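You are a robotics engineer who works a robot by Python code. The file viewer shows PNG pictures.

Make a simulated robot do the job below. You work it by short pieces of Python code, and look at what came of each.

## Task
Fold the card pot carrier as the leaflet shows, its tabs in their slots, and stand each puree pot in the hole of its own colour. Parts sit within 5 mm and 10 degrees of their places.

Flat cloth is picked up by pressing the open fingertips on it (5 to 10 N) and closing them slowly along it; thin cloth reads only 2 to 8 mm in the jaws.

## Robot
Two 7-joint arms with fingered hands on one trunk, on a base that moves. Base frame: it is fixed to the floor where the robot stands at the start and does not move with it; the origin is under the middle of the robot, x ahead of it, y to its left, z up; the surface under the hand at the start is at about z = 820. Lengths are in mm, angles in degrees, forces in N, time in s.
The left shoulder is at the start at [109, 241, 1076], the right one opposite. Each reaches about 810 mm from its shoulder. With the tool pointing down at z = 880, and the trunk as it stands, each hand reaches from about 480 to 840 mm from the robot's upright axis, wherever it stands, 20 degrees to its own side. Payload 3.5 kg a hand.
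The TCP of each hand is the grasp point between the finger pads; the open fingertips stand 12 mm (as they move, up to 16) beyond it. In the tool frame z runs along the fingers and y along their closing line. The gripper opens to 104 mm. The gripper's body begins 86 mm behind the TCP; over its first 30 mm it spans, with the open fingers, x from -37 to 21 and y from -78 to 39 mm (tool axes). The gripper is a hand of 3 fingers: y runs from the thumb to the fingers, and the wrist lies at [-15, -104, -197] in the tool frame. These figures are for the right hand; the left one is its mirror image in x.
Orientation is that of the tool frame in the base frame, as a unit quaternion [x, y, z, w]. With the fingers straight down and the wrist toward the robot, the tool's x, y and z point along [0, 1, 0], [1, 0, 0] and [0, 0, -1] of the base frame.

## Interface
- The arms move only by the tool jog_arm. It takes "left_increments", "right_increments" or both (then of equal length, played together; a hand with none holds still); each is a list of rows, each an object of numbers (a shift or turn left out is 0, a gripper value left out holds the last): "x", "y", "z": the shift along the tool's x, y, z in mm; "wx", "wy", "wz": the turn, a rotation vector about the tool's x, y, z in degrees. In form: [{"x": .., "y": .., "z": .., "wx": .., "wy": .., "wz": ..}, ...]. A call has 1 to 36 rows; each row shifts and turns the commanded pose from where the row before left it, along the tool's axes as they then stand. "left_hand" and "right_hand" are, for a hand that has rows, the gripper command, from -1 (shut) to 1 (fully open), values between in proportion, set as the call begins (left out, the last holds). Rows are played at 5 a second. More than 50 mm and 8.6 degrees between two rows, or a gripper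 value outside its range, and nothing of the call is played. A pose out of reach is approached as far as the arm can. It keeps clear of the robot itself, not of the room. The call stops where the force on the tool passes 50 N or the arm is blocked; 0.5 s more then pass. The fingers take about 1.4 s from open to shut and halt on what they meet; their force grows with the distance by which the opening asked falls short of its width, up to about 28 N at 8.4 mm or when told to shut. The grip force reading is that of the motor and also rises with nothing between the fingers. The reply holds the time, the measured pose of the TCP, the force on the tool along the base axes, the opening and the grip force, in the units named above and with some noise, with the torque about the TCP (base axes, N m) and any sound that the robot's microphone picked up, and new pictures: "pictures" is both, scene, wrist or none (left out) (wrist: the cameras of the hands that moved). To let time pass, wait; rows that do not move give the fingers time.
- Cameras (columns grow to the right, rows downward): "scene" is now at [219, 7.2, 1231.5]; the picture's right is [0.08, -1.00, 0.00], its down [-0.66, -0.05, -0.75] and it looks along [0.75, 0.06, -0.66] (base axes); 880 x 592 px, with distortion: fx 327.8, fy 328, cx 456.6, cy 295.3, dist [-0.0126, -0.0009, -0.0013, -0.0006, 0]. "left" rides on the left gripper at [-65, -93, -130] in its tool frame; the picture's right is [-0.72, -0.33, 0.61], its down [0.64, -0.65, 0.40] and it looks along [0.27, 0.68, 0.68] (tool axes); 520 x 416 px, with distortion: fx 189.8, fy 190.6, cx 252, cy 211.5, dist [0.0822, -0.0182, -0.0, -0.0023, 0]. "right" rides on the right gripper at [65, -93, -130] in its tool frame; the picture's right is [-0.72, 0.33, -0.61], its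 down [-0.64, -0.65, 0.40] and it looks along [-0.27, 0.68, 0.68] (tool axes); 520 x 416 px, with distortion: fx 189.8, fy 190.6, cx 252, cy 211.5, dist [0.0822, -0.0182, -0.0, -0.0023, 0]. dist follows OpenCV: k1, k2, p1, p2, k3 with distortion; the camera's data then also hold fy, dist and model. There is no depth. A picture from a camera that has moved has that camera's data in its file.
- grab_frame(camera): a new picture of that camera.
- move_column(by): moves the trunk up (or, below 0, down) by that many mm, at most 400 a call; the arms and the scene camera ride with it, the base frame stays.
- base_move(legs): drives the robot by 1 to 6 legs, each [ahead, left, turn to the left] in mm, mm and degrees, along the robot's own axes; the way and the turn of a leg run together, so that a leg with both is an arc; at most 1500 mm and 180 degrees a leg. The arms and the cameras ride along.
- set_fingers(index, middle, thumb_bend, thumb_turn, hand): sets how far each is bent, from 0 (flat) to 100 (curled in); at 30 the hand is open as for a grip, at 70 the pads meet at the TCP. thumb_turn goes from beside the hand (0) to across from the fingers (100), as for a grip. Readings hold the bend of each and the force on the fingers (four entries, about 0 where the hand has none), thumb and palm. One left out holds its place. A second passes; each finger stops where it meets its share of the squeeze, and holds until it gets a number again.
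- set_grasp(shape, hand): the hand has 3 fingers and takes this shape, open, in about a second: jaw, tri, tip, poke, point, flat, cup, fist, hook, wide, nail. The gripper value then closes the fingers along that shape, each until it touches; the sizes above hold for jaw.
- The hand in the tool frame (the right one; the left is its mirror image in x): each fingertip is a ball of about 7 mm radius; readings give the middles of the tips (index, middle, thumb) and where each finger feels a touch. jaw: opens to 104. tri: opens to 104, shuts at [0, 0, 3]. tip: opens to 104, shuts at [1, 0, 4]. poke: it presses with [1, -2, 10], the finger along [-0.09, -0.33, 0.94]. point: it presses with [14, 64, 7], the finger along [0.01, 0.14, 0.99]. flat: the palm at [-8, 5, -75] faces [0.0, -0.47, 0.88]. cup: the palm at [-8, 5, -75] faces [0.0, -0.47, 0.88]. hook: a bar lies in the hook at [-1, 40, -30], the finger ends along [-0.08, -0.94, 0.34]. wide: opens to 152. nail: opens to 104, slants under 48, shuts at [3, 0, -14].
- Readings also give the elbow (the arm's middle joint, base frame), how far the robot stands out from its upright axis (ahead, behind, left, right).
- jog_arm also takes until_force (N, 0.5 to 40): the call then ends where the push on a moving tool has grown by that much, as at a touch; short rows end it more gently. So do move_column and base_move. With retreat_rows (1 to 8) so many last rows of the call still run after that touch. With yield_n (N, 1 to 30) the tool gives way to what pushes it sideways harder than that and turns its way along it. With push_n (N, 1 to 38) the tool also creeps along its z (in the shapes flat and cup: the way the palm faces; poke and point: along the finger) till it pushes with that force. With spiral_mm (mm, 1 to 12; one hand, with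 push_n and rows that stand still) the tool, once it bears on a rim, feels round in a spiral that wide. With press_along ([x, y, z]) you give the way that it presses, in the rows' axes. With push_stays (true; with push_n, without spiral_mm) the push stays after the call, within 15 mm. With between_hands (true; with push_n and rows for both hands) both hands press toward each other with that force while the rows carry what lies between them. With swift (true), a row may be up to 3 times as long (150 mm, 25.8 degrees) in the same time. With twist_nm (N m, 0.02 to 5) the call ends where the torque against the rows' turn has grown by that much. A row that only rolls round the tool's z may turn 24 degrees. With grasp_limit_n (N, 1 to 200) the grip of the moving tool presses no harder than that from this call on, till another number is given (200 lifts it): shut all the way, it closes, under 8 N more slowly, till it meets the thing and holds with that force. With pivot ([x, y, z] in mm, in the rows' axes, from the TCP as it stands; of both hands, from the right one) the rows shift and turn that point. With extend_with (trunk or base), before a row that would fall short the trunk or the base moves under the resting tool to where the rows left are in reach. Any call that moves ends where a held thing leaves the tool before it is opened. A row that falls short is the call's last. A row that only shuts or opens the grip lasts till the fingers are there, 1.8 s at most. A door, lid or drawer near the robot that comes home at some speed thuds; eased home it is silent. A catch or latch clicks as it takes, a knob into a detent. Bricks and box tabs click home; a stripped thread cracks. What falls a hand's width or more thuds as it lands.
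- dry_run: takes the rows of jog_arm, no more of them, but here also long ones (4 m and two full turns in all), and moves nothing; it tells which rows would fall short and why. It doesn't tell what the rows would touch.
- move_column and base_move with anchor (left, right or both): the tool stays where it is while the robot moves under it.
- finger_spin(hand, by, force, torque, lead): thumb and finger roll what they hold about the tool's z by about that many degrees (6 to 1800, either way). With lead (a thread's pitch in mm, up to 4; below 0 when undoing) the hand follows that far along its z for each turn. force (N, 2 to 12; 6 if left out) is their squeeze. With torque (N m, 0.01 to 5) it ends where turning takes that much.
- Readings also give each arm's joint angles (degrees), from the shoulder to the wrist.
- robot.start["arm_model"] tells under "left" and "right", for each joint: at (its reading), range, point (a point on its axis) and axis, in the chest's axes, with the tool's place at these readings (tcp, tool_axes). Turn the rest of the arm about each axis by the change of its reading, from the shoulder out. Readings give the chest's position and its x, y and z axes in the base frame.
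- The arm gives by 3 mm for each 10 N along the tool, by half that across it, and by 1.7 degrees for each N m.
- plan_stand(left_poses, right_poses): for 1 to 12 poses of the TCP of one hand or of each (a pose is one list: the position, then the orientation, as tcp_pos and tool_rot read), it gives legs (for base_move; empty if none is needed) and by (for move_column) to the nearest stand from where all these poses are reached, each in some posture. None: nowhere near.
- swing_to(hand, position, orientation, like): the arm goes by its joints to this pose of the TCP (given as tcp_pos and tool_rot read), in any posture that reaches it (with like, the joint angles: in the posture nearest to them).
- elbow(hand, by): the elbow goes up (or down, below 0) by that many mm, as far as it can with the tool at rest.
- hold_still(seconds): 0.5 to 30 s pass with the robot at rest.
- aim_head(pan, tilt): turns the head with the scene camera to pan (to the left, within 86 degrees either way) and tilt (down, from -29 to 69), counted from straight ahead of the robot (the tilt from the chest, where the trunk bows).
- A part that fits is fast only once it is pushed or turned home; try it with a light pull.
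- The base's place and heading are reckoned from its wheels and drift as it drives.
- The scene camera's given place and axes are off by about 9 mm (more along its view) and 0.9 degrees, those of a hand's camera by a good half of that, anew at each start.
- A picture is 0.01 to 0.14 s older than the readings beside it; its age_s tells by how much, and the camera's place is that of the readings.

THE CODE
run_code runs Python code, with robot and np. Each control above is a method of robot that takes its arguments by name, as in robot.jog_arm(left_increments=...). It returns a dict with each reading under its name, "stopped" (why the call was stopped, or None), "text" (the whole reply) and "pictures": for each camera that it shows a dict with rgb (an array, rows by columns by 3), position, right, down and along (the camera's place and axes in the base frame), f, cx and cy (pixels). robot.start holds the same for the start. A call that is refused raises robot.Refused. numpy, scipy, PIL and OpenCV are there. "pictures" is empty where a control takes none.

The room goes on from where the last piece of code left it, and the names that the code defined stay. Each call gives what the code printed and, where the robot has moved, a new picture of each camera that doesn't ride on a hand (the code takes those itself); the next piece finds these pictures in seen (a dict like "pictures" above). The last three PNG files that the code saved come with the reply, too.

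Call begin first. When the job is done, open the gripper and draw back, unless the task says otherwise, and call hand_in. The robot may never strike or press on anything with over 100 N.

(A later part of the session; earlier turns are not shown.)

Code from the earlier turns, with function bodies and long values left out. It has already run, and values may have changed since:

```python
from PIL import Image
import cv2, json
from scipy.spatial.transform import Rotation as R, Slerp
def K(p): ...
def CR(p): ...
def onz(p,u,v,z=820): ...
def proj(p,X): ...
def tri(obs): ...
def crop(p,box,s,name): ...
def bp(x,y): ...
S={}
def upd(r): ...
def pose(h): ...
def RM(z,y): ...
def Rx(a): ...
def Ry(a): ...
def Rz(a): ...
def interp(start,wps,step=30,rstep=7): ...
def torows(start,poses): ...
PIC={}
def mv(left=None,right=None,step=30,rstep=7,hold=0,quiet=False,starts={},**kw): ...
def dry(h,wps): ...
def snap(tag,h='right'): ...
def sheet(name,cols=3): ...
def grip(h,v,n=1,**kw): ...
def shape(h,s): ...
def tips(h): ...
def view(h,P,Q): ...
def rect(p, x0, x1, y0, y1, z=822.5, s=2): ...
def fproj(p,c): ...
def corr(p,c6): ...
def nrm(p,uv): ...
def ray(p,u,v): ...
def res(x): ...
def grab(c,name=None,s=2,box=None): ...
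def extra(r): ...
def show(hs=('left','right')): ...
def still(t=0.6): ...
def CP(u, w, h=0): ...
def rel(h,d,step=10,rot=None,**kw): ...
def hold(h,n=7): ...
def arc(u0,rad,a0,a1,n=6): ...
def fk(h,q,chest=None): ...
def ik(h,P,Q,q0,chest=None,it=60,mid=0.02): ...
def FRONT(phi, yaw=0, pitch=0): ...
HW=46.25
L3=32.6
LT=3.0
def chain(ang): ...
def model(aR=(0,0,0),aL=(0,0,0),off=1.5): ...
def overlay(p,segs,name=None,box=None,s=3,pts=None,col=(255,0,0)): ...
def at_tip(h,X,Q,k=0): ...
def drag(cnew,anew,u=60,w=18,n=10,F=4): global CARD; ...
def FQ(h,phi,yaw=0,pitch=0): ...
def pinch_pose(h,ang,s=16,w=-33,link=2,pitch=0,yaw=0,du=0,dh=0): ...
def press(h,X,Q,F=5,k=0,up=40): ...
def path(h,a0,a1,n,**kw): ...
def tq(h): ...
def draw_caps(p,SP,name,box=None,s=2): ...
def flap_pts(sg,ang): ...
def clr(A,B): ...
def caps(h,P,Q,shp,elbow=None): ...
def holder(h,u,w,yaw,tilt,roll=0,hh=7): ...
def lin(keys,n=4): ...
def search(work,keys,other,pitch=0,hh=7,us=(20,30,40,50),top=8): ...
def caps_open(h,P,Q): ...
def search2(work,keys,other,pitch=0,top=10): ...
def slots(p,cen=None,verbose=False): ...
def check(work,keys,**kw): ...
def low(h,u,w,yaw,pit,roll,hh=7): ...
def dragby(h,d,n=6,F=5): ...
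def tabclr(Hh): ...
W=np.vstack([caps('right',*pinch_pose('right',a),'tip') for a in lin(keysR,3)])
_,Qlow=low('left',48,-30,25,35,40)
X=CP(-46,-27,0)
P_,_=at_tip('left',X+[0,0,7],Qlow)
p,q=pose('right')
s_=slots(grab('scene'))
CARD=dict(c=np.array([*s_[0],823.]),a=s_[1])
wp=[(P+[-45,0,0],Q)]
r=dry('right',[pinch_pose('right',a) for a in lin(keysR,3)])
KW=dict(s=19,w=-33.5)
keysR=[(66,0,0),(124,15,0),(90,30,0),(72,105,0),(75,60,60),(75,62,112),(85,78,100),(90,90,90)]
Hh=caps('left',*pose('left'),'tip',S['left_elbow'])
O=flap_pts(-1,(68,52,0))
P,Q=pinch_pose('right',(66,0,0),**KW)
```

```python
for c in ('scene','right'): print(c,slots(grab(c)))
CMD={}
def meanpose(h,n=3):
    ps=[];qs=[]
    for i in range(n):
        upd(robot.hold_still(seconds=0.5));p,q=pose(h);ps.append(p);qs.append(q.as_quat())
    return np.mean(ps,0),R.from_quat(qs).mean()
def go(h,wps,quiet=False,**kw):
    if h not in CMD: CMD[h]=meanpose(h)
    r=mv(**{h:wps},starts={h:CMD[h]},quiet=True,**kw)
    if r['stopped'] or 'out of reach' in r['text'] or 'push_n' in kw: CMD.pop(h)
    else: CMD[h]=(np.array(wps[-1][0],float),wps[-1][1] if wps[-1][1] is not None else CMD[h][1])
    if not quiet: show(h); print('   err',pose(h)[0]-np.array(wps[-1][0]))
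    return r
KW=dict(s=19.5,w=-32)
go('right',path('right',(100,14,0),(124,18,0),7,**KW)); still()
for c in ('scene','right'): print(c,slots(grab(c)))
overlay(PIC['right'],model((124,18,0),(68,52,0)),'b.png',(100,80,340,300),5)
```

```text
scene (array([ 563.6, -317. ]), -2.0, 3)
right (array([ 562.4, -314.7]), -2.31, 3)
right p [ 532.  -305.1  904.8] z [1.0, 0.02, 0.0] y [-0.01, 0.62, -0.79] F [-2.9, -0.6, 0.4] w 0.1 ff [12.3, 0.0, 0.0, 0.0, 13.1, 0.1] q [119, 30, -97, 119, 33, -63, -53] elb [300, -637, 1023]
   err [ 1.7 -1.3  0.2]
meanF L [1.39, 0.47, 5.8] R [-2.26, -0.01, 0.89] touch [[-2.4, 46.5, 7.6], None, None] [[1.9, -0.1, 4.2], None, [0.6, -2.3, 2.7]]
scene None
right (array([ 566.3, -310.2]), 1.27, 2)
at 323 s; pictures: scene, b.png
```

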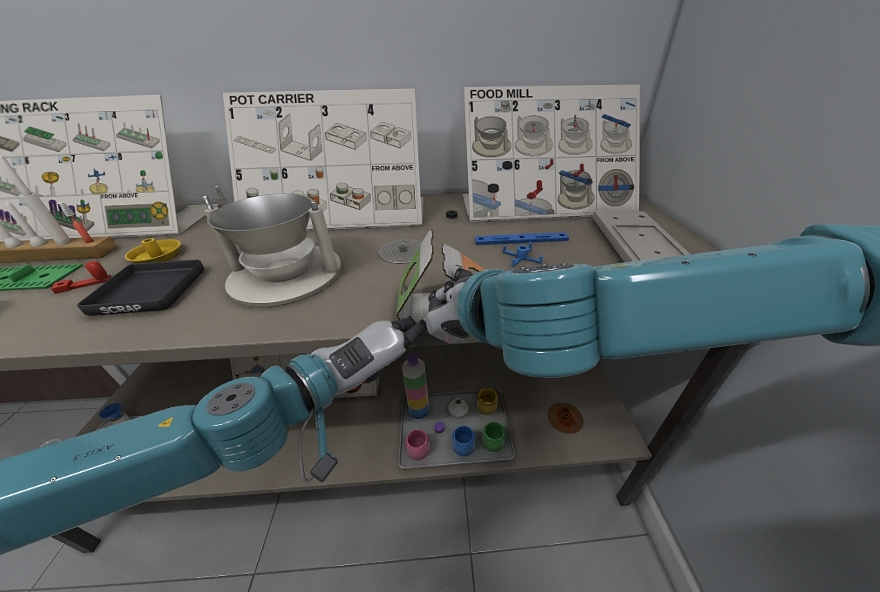

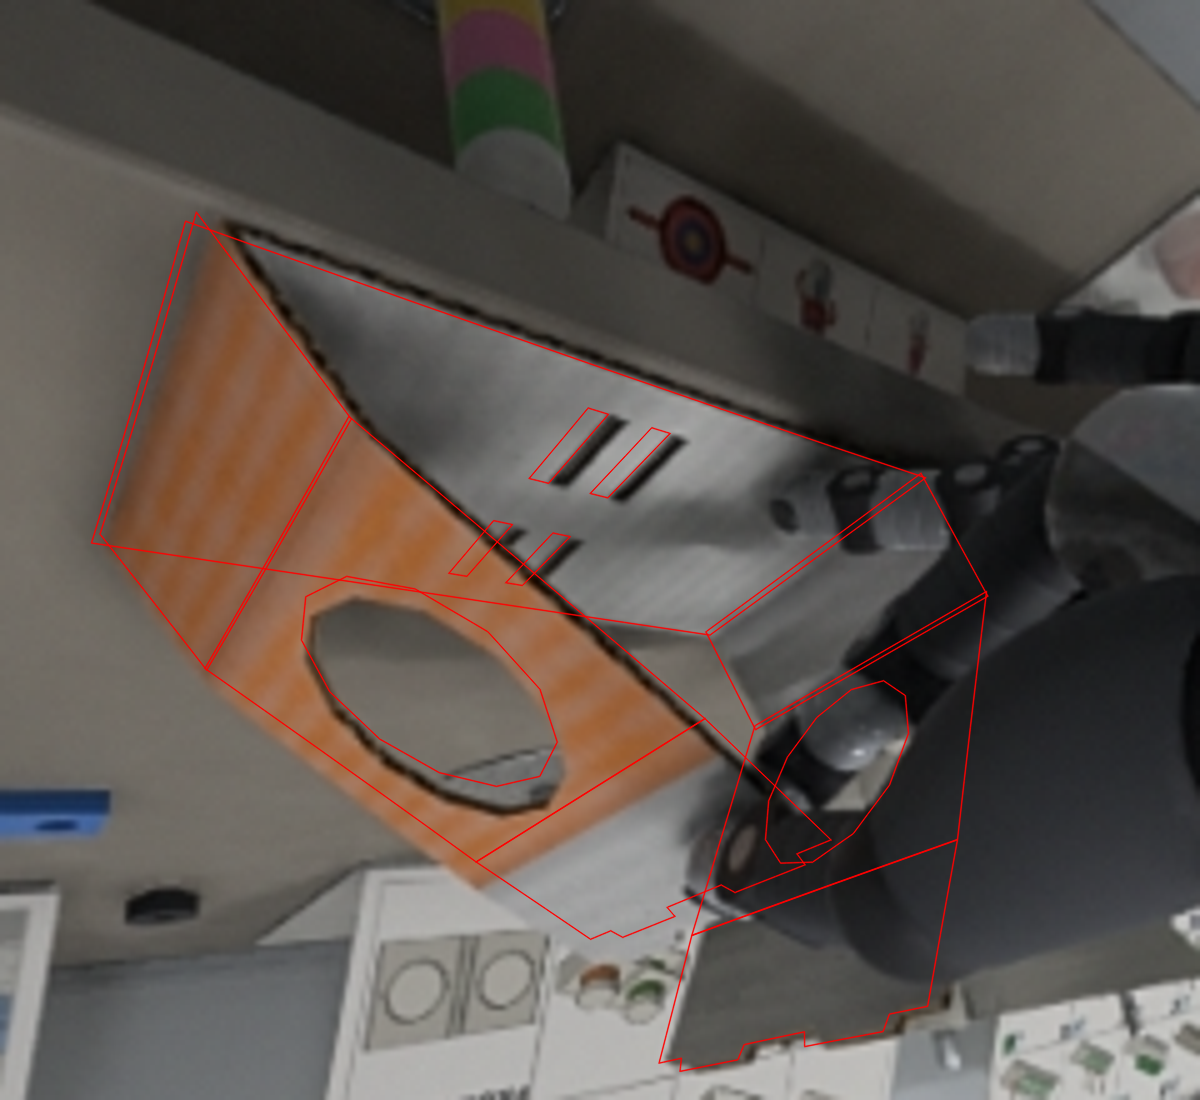

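```python
from scipy.ndimage import map_coordinates,gaussian_filter
from scipy.optimize import minimize
def ridge(p,k=7):
    g=cv2.cvtColor(p['rgb'],cv2.COLOR_RGB2GRAY).astype('f4');c=cv2.morphologyEx(g,cv2.MORPH_CLOSE,cv2.getStructuringElement(cv2.MORPH_ELLIPSE,(k,k)))
    return (c-g)/(c+15)
def featpts(x,sg):
    cx,cy,a=x[:3];Rm=Rz(a).as_matrix();out=[]
    out+=[(u,-HW,-1.5) for u in np.linspace(-70,75,30)]
    for su in (-1,1):
        for sw in (-1,1): out+=[(su*7.3,sw*22.05+b,0) for b in np.linspace(-11.5,11.5,10)]
    if sg:
        pts=chain(x[3:6])
        for i,n in enumerate((12,24,10)):
            for t in np.linspace(.05,.95,n):
                q=pts[i]+(pts[i+1]-pts[i])*t;out.append((sg*q[0],-HW+(2.7*t if i==2 else 0),q[1]))
    o=np.array(out);return np.c_[o[:,1],-o[:,0],o[:,2]]@Rm.T+[cx,cy,823.]
def fit(ps,sg=0,ang=(0,0,0),update=False,rng=5):
    x0=np.array([*CARD['c'][:2],CARD['a'],*ang],float);best=None
    Rs=[ridge(p) for p in ps];sc=np.array([1,1,.7,3,3,5])
    def cost(z,Is):
        x=x0+z*sc;P=featpts(x,sg);c=0
        for p,I in zip(ps,Is):
            cc=(P-p['position'])@CR(p).T;uv=fproj(p,cc);c-=map_coordinates(I,uv[:,::-1].T,order=1).sum()
        return c+0.01*(z**2).sum()
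    I2=[gaussian_filter(r_,2) for r_ in Rs];I1=[gaussian_filter(r_,.7) for r_ in Rs]
    for dy in (-rng,0,rng):
        z=np.zeros(6);z[1]=dy
        z=minimize(cost,z,args=(I2,),method='Powell',options=dict(xtol=.05,ftol=1e-3,direc=np.eye(6)*.5),bounds=[(-10,10)]*6 if False else None).x
        s=minimize(cost,z,args=(I1,),method='Nelder-Mead',options=dict(initial_simplex=np.vstack([z,z+np.eye(6)*.6]),xatol=.02,fatol=1e-3,maxfev=900))
        if best is None or s.fun<best.fun: best=s
    x=x0+best.x*sc;print('fit',np.round(x,1),round(best.fun,1))
    if update: CARD['c']=np.array([x[0],x[1],823.]);CARD['a']=float(x[2])
    return x
x=fit([PIC['right']],1,(120,20,0),True)
overlay(PIC['right'],model(x[3:],(68,52,0)),'b.png',(100,80,340,300),5)
```

```text
fit [ 565.8 -309.9    1.   120.9   18.6    2.1] -49.2
at 323 s; pictures: b.png
```

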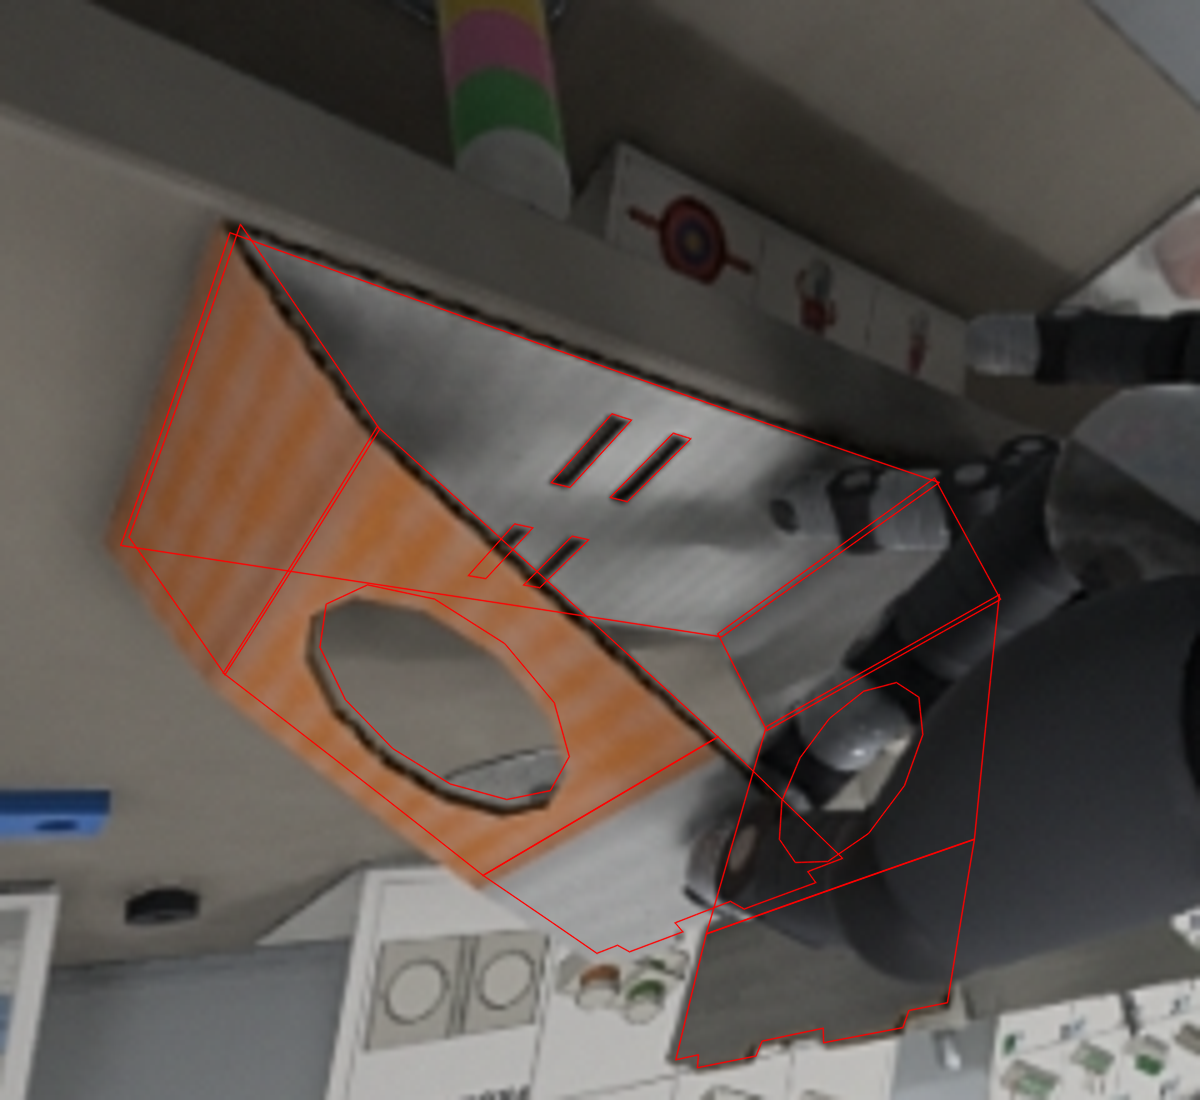

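```python
CARD['c'][1]=-311.5
go('right',path('right',(121,19,0),(88,40,0),9,**KW)); still()
go('right',path('right',(88,40,0),(74,80,0),8,**KW),quiet=True)
go('right',path('right',(74,80,0),(71,106,0),7,**KW)); still()
x=fit([grab('right')],1,(71,106,0))
overlay(PIC['right'],model(x[3:],(68,52,0)),'b.png',(100,80,340,320),5)
```

```text
right p [ 529.9 -334.   927.2] z [1.0, 0.01, -0.0] y [-0.01, 0.79, -0.61] F [-1.0, 1.9, 2.2] w 0.1 ff [11.5, 0.0, 0.0, 0.1, 12.2, 0.0] q [115, 40, -92, 124, 30, -55, -47] elb [278, -683, 1005]
   err [-0.6  1.9  1.5]
meanF L [0.04, -0.21, 5.2] R [-0.05, 1.6, 3.03] touch [[-3.8, 44.3, 7.0], None, None] [[1.5, -0.3, 3.7], None, [1.4, -2.8, 3.3]]
right p [ 530.9 -310.9  859.5] z [1.0, 0.01, -0.0] y [-0.0, 0.06, -1.0] F [-1.7, 1.3, 0.5] w 0.1 ff [11.6, 0.0, 0.0, 0.1, 12.7, 0.1] q [124, 16, -109, 112, 42, -79, -71] elb [318, -570, 1047]
   err [0.8 0.8 1.1]
meanF L [0.79, -1.01, 4.12] R [-1.53, 1.66, 1.0] touch [[-3.3, 45.5, 6.5], None, None] [[1.4, 0.3, 4.7], None, [0.6, -3.2, 2.9]]
fit [ 566.7 -314.     1.7   78.4   95.7   24.8] -27.1
at 330 s; pictures: scene, b.png
```

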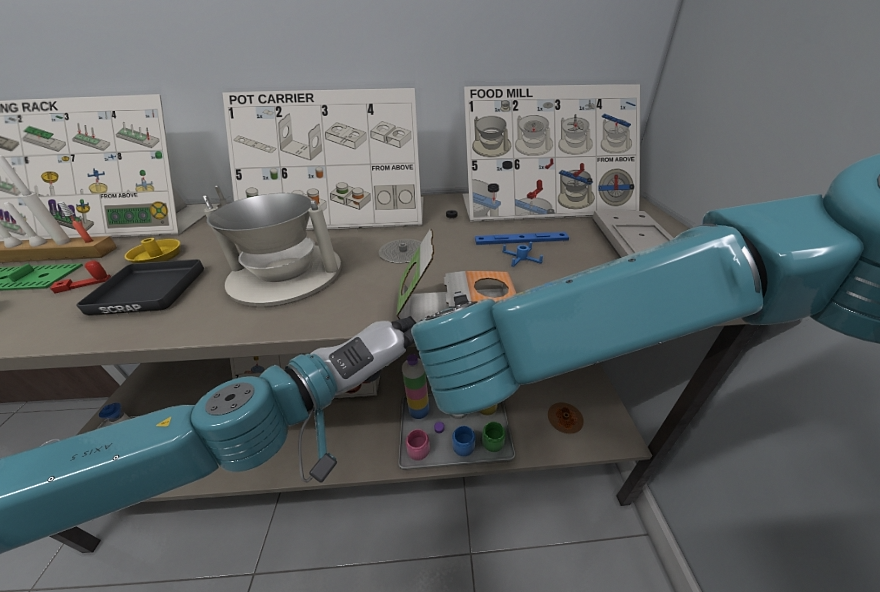

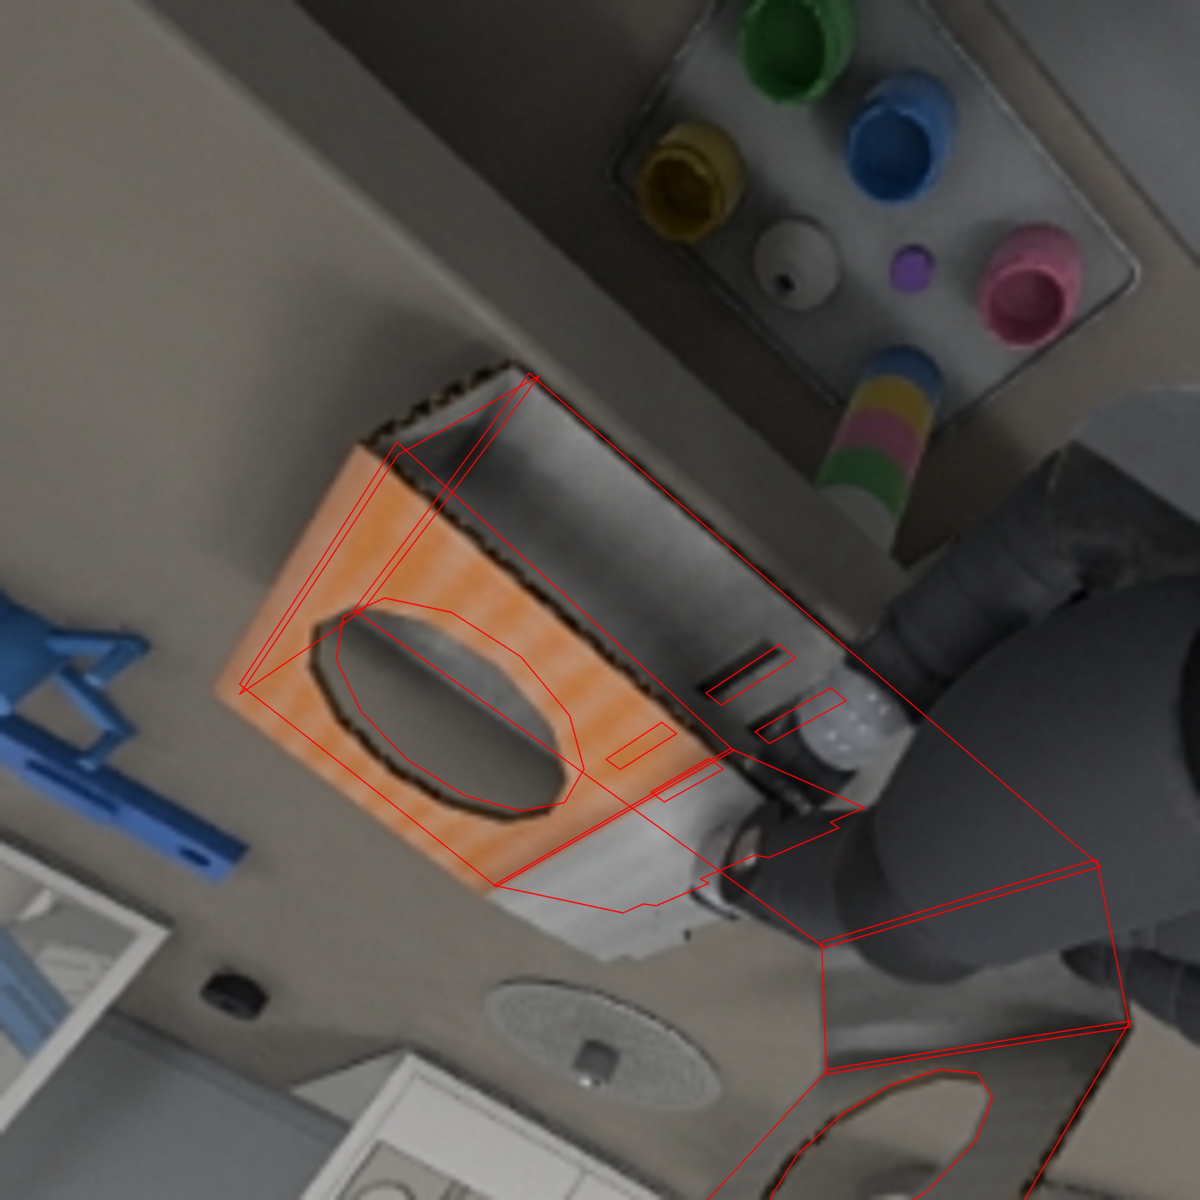

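```python
def fit(ps,sg=0,ang=(0,0,0),update=False,rng=6,pin=None,s=19.5,c0=None):
    x0=np.array([*CARD['c'][:2],CARD['a'],*ang],float);best=None
    Rs=[ridge(p) for p in ps];sc=np.array([1,1,.7,3,3,5])
    if pin: T=tips(pin)[[0,2]].mean(0);M=pose(pin)[1].as_matrix();ph=np.degrees(np.arctan2(sg*M[1,1],M[2,1]))
    def cost(z,Is):
        x=x0+z*sc;P=featpts(x,sg);c=0
        for p,I in zip(ps,Is):
            cc=(P-p['position'])@CR(p).T;uv=fproj(p,cc);c-=map_coordinates(I,uv[:,::-1].T,order=1).sum()
        if pin:
            l=Rz(-x[2]).apply(T-[x[0],x[1],823]);pts=chain(x[3:]);d=(pts[3]-pts[2])/L3;e=np.array([-l[1]*sg,l[2]])-pts[2]
            c+=0.3*((e@d-s)/2.5)**2+0.3*((e[0]*d[1]-e[1]*d[0])/1.5)**2+0.3*(((x[3:].sum()-ph+180)%360-180)/5)**2
        return c+0.01*(z**2).sum()
    I2=[gaussian_filter(r_,1.5) for r_ in Rs];I1=[gaussian_filter(r_,.7) for r_ in Rs]
    for dy in np.linspace(-rng,rng,5):
        z=np.zeros(6);z[1]=dy
        z=minimize(cost,z,args=(I2,),method='Nelder-Mead',options=dict(initial_simplex=np.vstack([z,z+np.eye(6)*1.]),xatol=.1,fatol=1e-2,maxfev=400)).x
        r_=minimize(cost,z,args=(I1,),method='Nelder-Mead',options=dict(initial_simplex=np.vstack([z,z+np.eye(6)*.6]),xatol=.02,fatol=1e-3,maxfev=700))
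        if best is None or r_.fun<best.fun: best=r_
    x=x0+best.x*sc;print('fit',np.round(x,1),round(best.fun,1))
    if update: CARD['c']=np.array([x[0],x[1],823.]);CARD['a']=float(x[2])
    return x
def ovx(p,x,sg,other,name,box,s=5,pts=None,off=0):
    global CARD
    old=CARD;CARD=dict(c=np.array([x[0],x[1],823.]),a=x[2])
    m=model(x[3:],other,off) if sg>0 else model(other,x[3:],off);CARD=old
    overlay(p,m,name,box,s,pts)
x=fit([PIC['right']],1,(74,102,0),pin='right')
CARD['c'][1]=-314
go('right',path('right',(72,105,0),(78,64,45),9,**KW),quiet=True)
go('right',path('right',(78,64,45),(78,64,108),11,**KW)); still()
x=fit([grab('right')],1,(78,64,108),pin='right')
ovx(PIC['right'],x,1,(68,52,0),'b.png',(100,80,340,320))
```

```text
fit [ 566.6 -314.     1.8   78.4   95.9    5.6] -27.5
right p [ 533.  -335.8  879.7] z [1.0, 0.01, -0.0] y [0.01, -0.94, -0.35] F [0.3, 0.8, -0.4] w 0.1 ff [11.7, 0.1, 0.0, 0.0, 12.6, 0.0] q [125, -3, -122, 98, 46, -113, -119] elb [320, -474, 1049]
   err [2.5 1.9 0.4]
meanF L [0.66, -1.56, 4.94] R [-0.35, 0.58, -0.31] touch [[-2.7, 44.9, 6.8], None, None] [[5.4, 1.9, 4.5], None, [1.6, -3.2, 2.9]]
fit [ 566.5 -315.7    3.    79.6   61.3  101. ] -30.5
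at 336 s; pictures: scene, b.png
```

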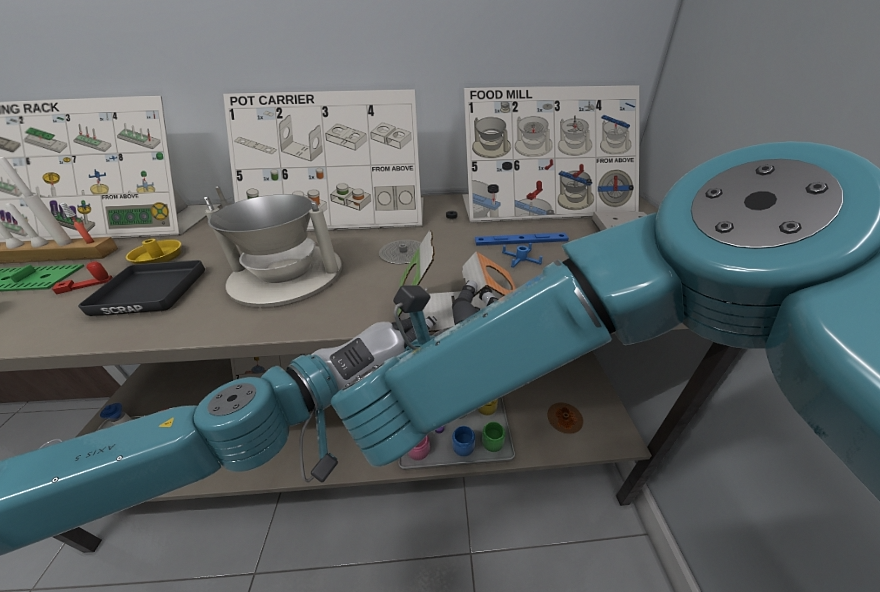

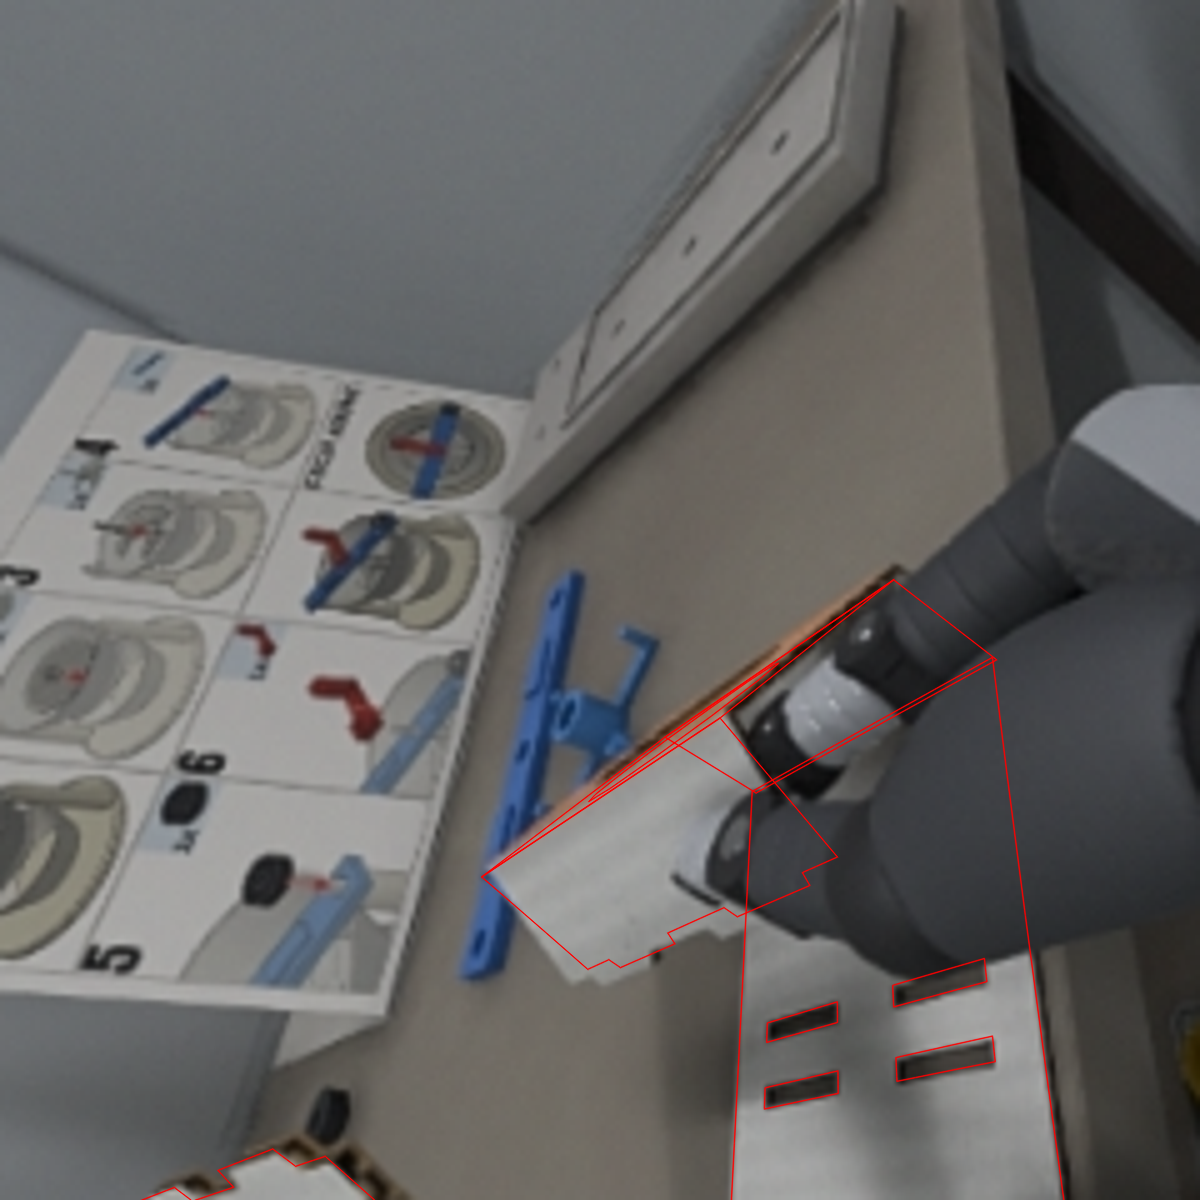

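```python
CARD['c'][:2]=[566.5,-315.2];CARD['a']=2.0
def tabpose(h,du,dh,phi,s=19.5,w=-32,lag=0):
    # pose that puts the tab tip du from its slot's middle and dh above the base's face; inner wall at phi, hand at phi+lag
    sg=1 if h=='right' else -1;d=np.array([np.cos(np.radians(phi)),np.sin(np.radians(phi))])
    q=np.array([7.3+du,dh])-d*(L3+LT-s);Q=FQ(h,phi+lag)
    return CP(sg*q[0],w,q[1])-Q.apply([0,0,3.7]),Q
Hh=caps('left',*pose('left'),'tip',S['left_elbow'])
for ph in (255,260,265,270,275):
    P_,Q_=tabpose('right',0,-3,ph);Wk=caps('right',P_,Q_,'tip')
    D=np.linalg.norm(Wk[:,None,:3]-Hh[None,:,:3],axis=2)-Wk[:,None,3]-Hh[None,:,3];i,j=np.unravel_index(D.argmin(),D.shape)
    print(ph,round(D.min()),Wk[i],Hh[j],round(tabclr(Wk).min()))
    dry('right',[tabpose('right',10,20,ph),tabpose('right',0,5,ph),(P_,Q_)])
dry('right',[pinch_pose('right',(78,55,125),**KW)])
```

```text
255 26 [ 330.7 -230.5  848.    55. ] [ 365.9 -161.8  780.    22. ] 3
every row is in reach
right fingertips at the last pose, as now bent (base frame): [[536.0, -335.0, 839.0], [472.0, -327.0, 827.0], [533.0, -322.0, 841.0]]
260 19 [ 330.6 -228.4  839.1   55. ] [ 365.9 -161.8  780.    22. ] 3
every row is in reach
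right fingertips at the last pose, as now bent (base frame): [[536.0, -334.0, 840.0], [472.0, -326.0, 827.0], [533.0, -320.0, 841.0]]
265 13 [ 330.6 -227.2  830.2   55. ] [ 365.9 -161.8  780.    22. ] 3
every row is in reach
right fingertips at the last pose, as now bent (base frame): [[536.0, -332.0, 840.0], [472.0, -325.0, 827.0], [533.0, -318.0, 841.0]]
270 8 [ 330.6 -226.7  821.1   55. ] [ 365.9 -161.8  780.    22. ] 3
every row is in reach
right fingertips at the last pose, as now bent (base frame): [[536.0, -330.0, 841.0], [472.0, -325.0, 827.0], [533.0, -316.0, 840.0]]
275 4 [ 330.6 -227.   812.    55. ] [ 365.9 -161.8  780.    22. ] 2
every row is in reach
right fingertips at the last pose, as now bent (base frame): [[536.0, -328.0, 841.0], [472.0, -324.0, 827.0], [533.0, -314.0, 839.0]]
every row is in reach
right fingertips at the last pose, as now bent (base frame): [[537.0, -357.0, 890.0], [472.0, -348.0, 878.0], [534.0, -343.0, 892.0]]
at 336 s; pictures: scene
```

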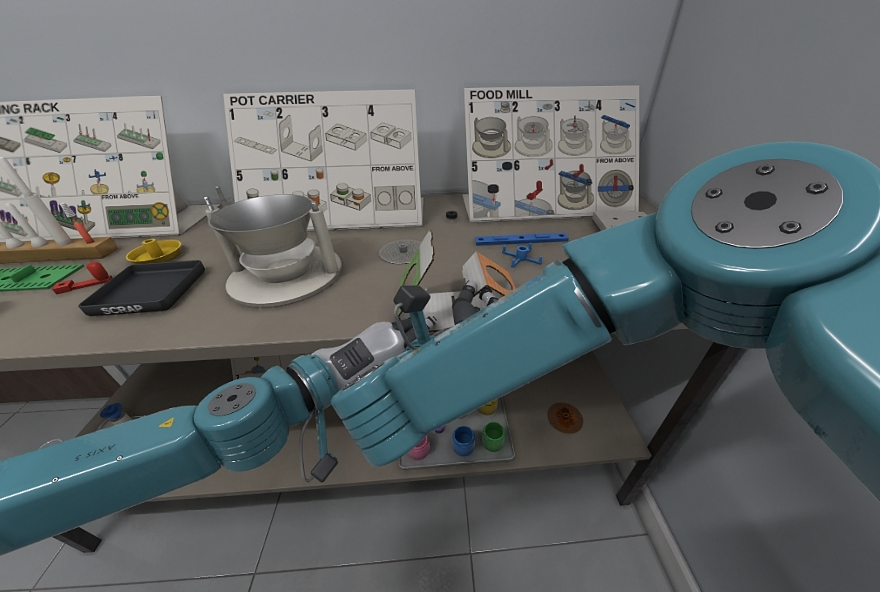

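```python
go('right',path('right',(78,64,108),(80,55,122),4,**KW)); still()
x=fit([grab('right')],1,(80,55,115),pin='right')
ovx(PIC['right'],x,1,(68,52,0),'a.png',(170,170,330,330),7,off=-1.5)
go('right',[pinch_pose('right',(84,72,108),**KW),tabpose('right',0,7,264,lag=4)],step=6,rstep=3); still()
x=fit([grab('right')],1,(86,82,95),pin='right')
ovx(PIC['right'],x,1,(68,52,0),'b.png',(170,170,330,330),7,off=-1.5);crop(PIC['right'],(170,170,330,330),7,'c.png')
```

```text
right p [ 533.  -344.7  885.4] z [1.0, 0.03, -0.0] y [0.03, -0.97, -0.23] F [0.3, 0.7, -0.4] w 0.1 ff [16.7, 0.0, 0.0, 0.1, 13.7, 0.1] q [126, -2, -124, 100, 43, -115, -124] elb [322, -476, 1053]
   err [1.1 1.5 0.2]
meanF L [0.35, -1.31, 4.49] R [-0.42, 0.85, -1.09] touch [[-2.4, 45.5, 6.0], None, None] [[5.7, 0.8, 5.3], None, [2.1, -3.0, 4.1]]
fit [ 567.  -313.8    2.9   84.    48.1  122.1] -33.1
right p [ 532.  -324.8  847.2] z [1.0, 0.03, -0.0] y [0.03, -1.0, -0.04] F [0.1, 0.8, -0.2] w 0.1 ff [11.6, 0.0, 0.0, 0.1, 11.8, 0.0] q [121, -12, -133, 92, 44, -115, -126] elb [319, -430, 1026]
   err [0.9 0.6 1.2]
meanF L [0.05, -0.63, 5.25] R [0.52, 0.62, -0.18] touch [[-3.2, 45.2, 7.1], None, None] [[4.4, 1.5, 4.7], None, [2.0, -2.1, 3.1]]
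fit [ 566.1 -315.6    2.8   94.    76.3   99.8] -30.8
at 341 s; pictures: scene, a.png, b.png, c.png
```

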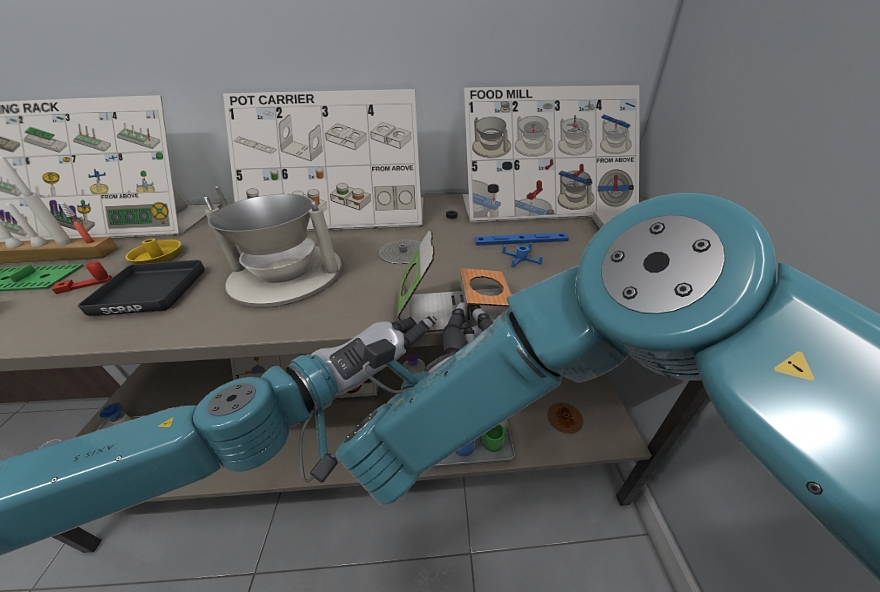

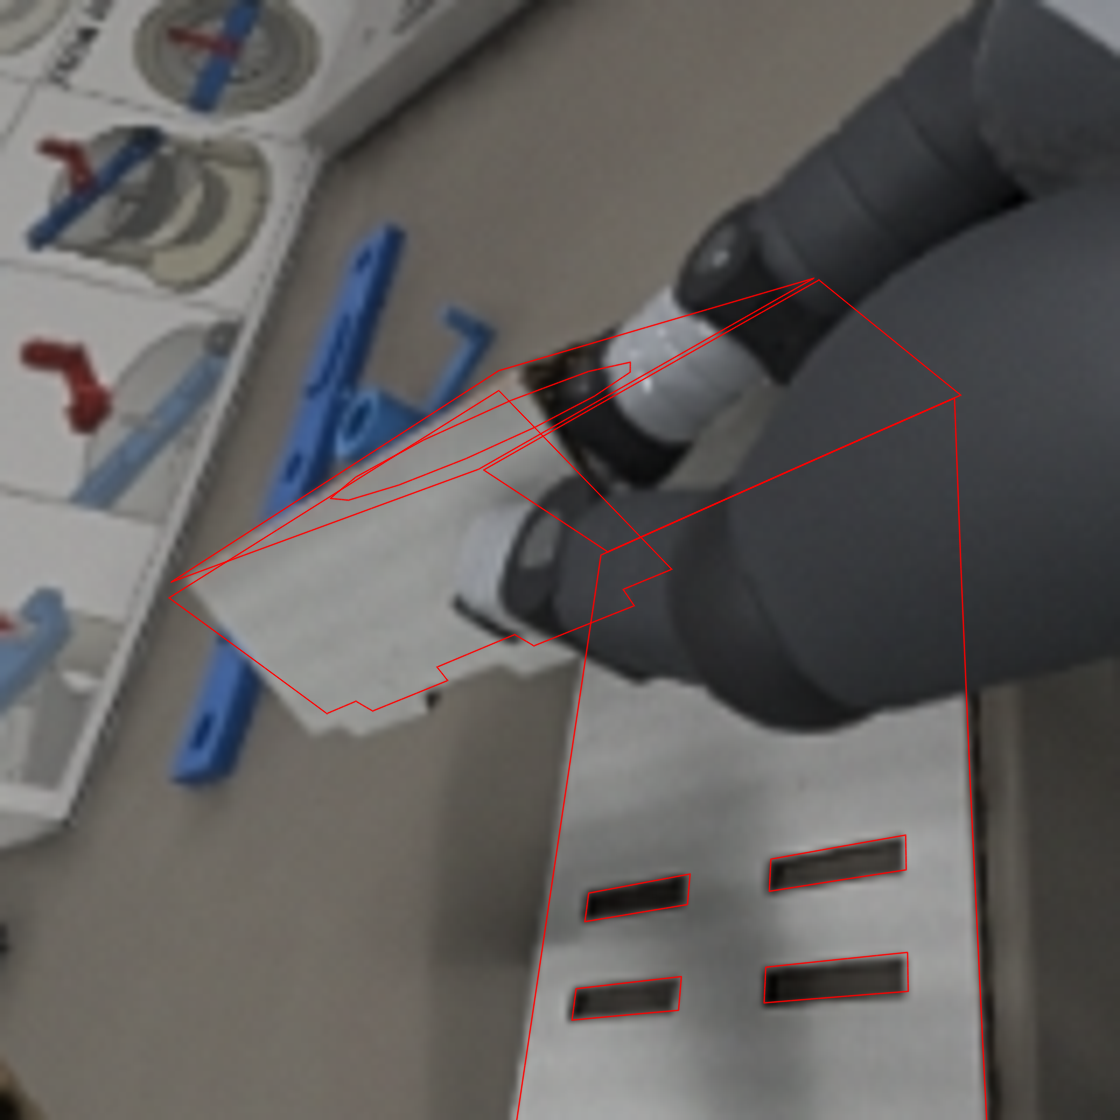

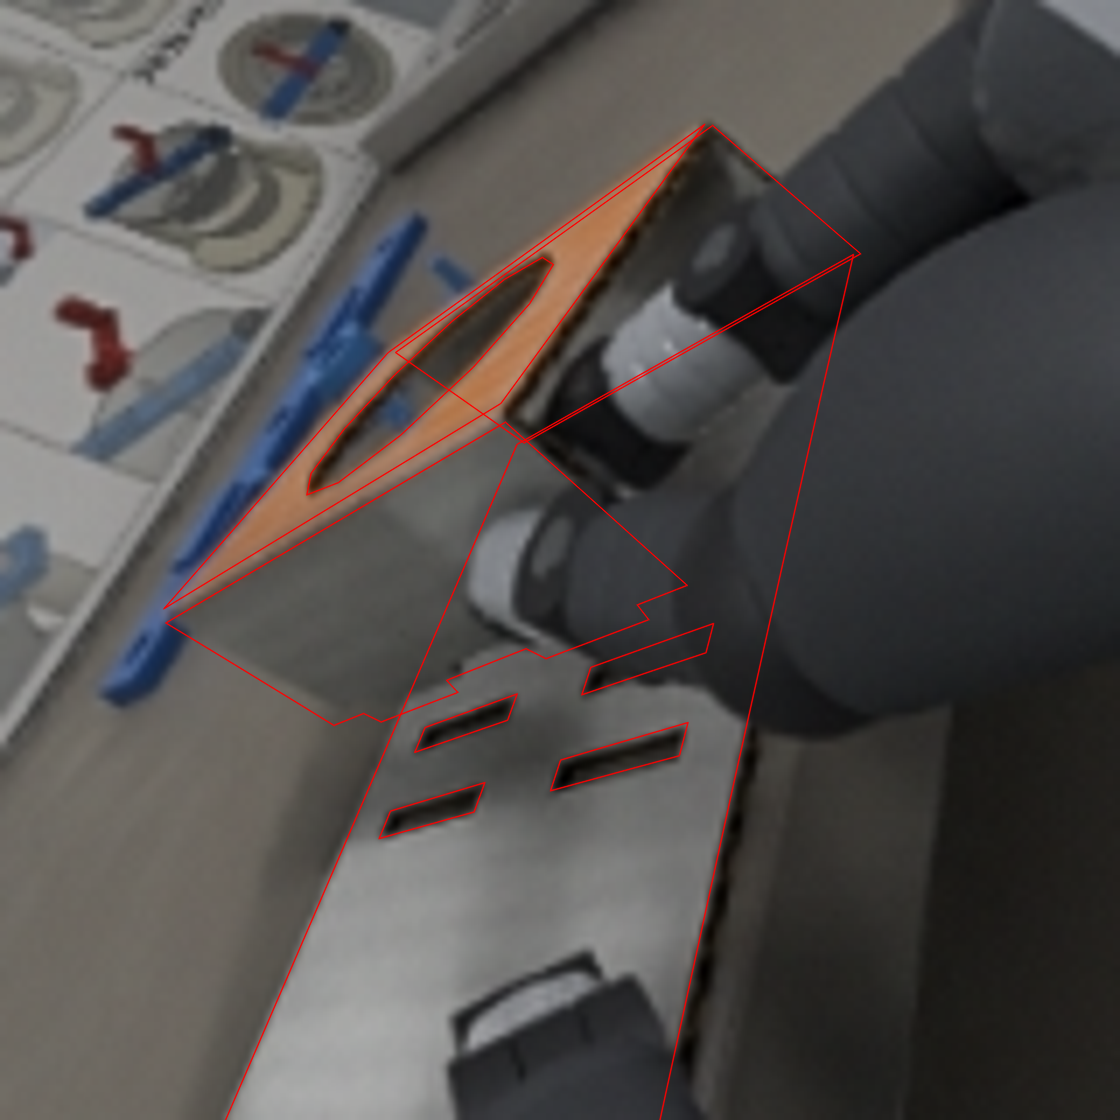

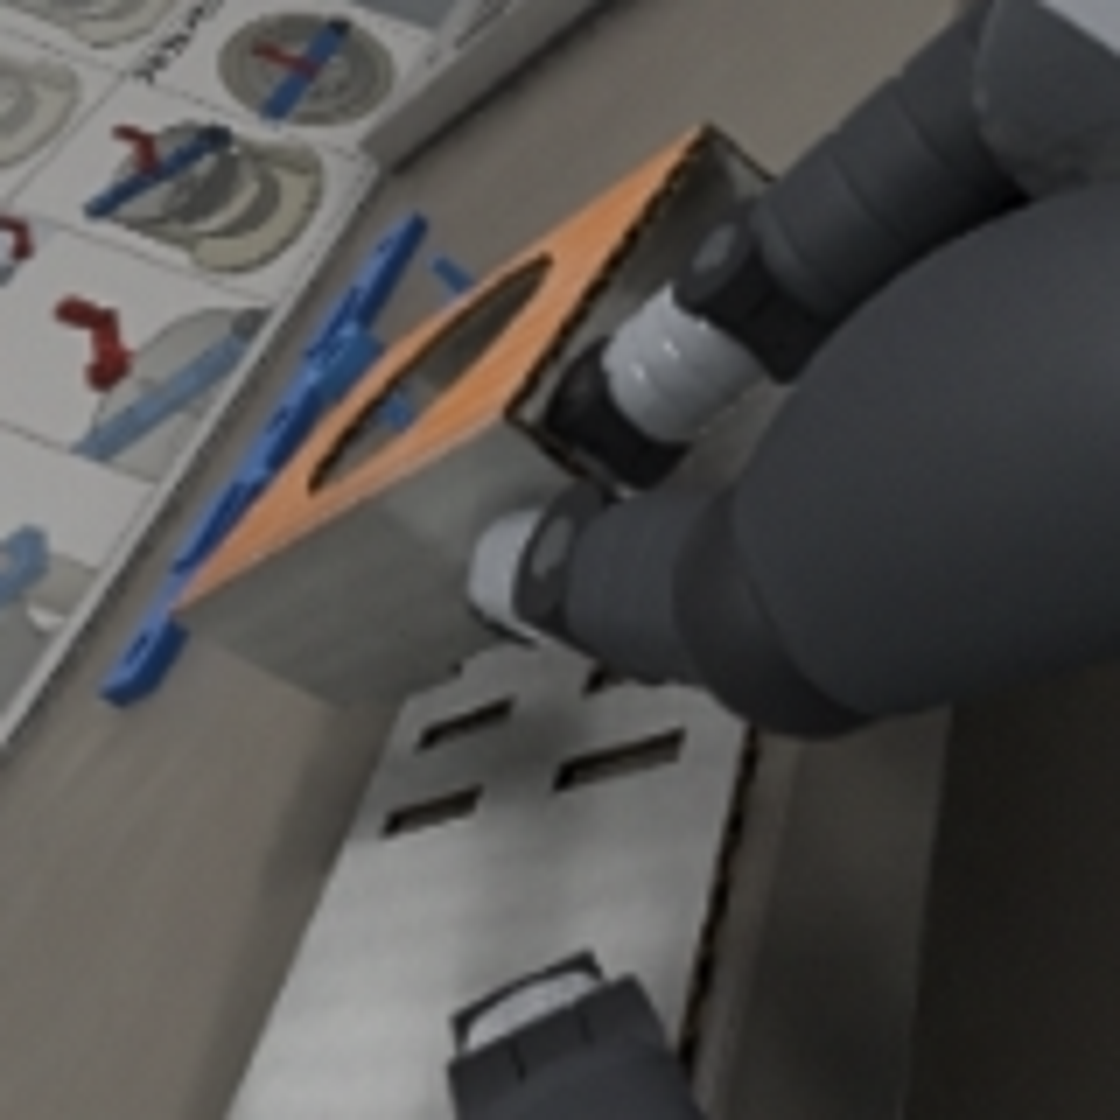

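```python
def nudge(h,d,step=1.5,rot=None,**kw):
    if h not in CMD: CMD[h]=meanpose(h)
    p,q=CMD[h];return go(h,[(p+np.array(d,float),q if rot is None else rot*q)],step=step,**kw)
def tipuh(x):
    pts=chain(x[3:]);return pts[3]+(pts[3]-pts[2])*LT/L3
def look(h,ang,other,box,name='b.png',raw='c.png'):
    sg=1 if h=='right' else -1
    x=fit([grab(h)],sg,ang,pin=h,update=True,rng=3);T=tips(h)[[0,2]].mean(0);l=Rz(-x[2]).apply(T-[x[0],x[1],823])
    print('tab u,h',tipuh(x),'pinch u,w,h',np.array([-l[1]*sg,l[0],l[2]]))
    ovx(PIC[h],x,sg,other,name,box,8,off=-1.5)
    a=np.array(Image.fromarray(PIC[h]['rgb']).crop(box).resize(((box[2]-box[0])*8,(box[3]-box[1])*8),Image.BICUBIC)).astype(float)
    Image.fromarray(np.clip((a/np.percentile(a,99))**0.85*255,0,255).astype('u1')).save(raw);return x
nudge('right',[0,0,-6]); still()
x=look('right',(92,82,94),(68,52,0),(185,180,305,300))
```

```text
right p [ 533.2 -324.6  840.4] z [1.0, 0.03, -0.0] y [0.03, -1.0, -0.04] F [-0.3, 0.1, 0.3] w 0.1 ff [12.3, 0.1, 0.0, 0.0, 12.8, 0.0] q [120, -12, -134, 91, 44, -115, -126] elb [317, -431, 1022]
   err [2.1 0.8 0.4]
meanF L [0.73, -0.88, 4.94] R [0.23, 0.66, -0.24] touch [[-3.0, 44.7, 7.4], None, None] [[3.5, 0.7, 4.0], None, [3.1, -3.1, 3.0]]
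fit [ 566.3 -314.     2.9   92.9   82.5   96.3] -30.8
tab u,h [7.4 2.5] pinch u,w,h [  7.2 -30.4  21.1]
at 342 s; pictures: scene, b.png, c.png
```

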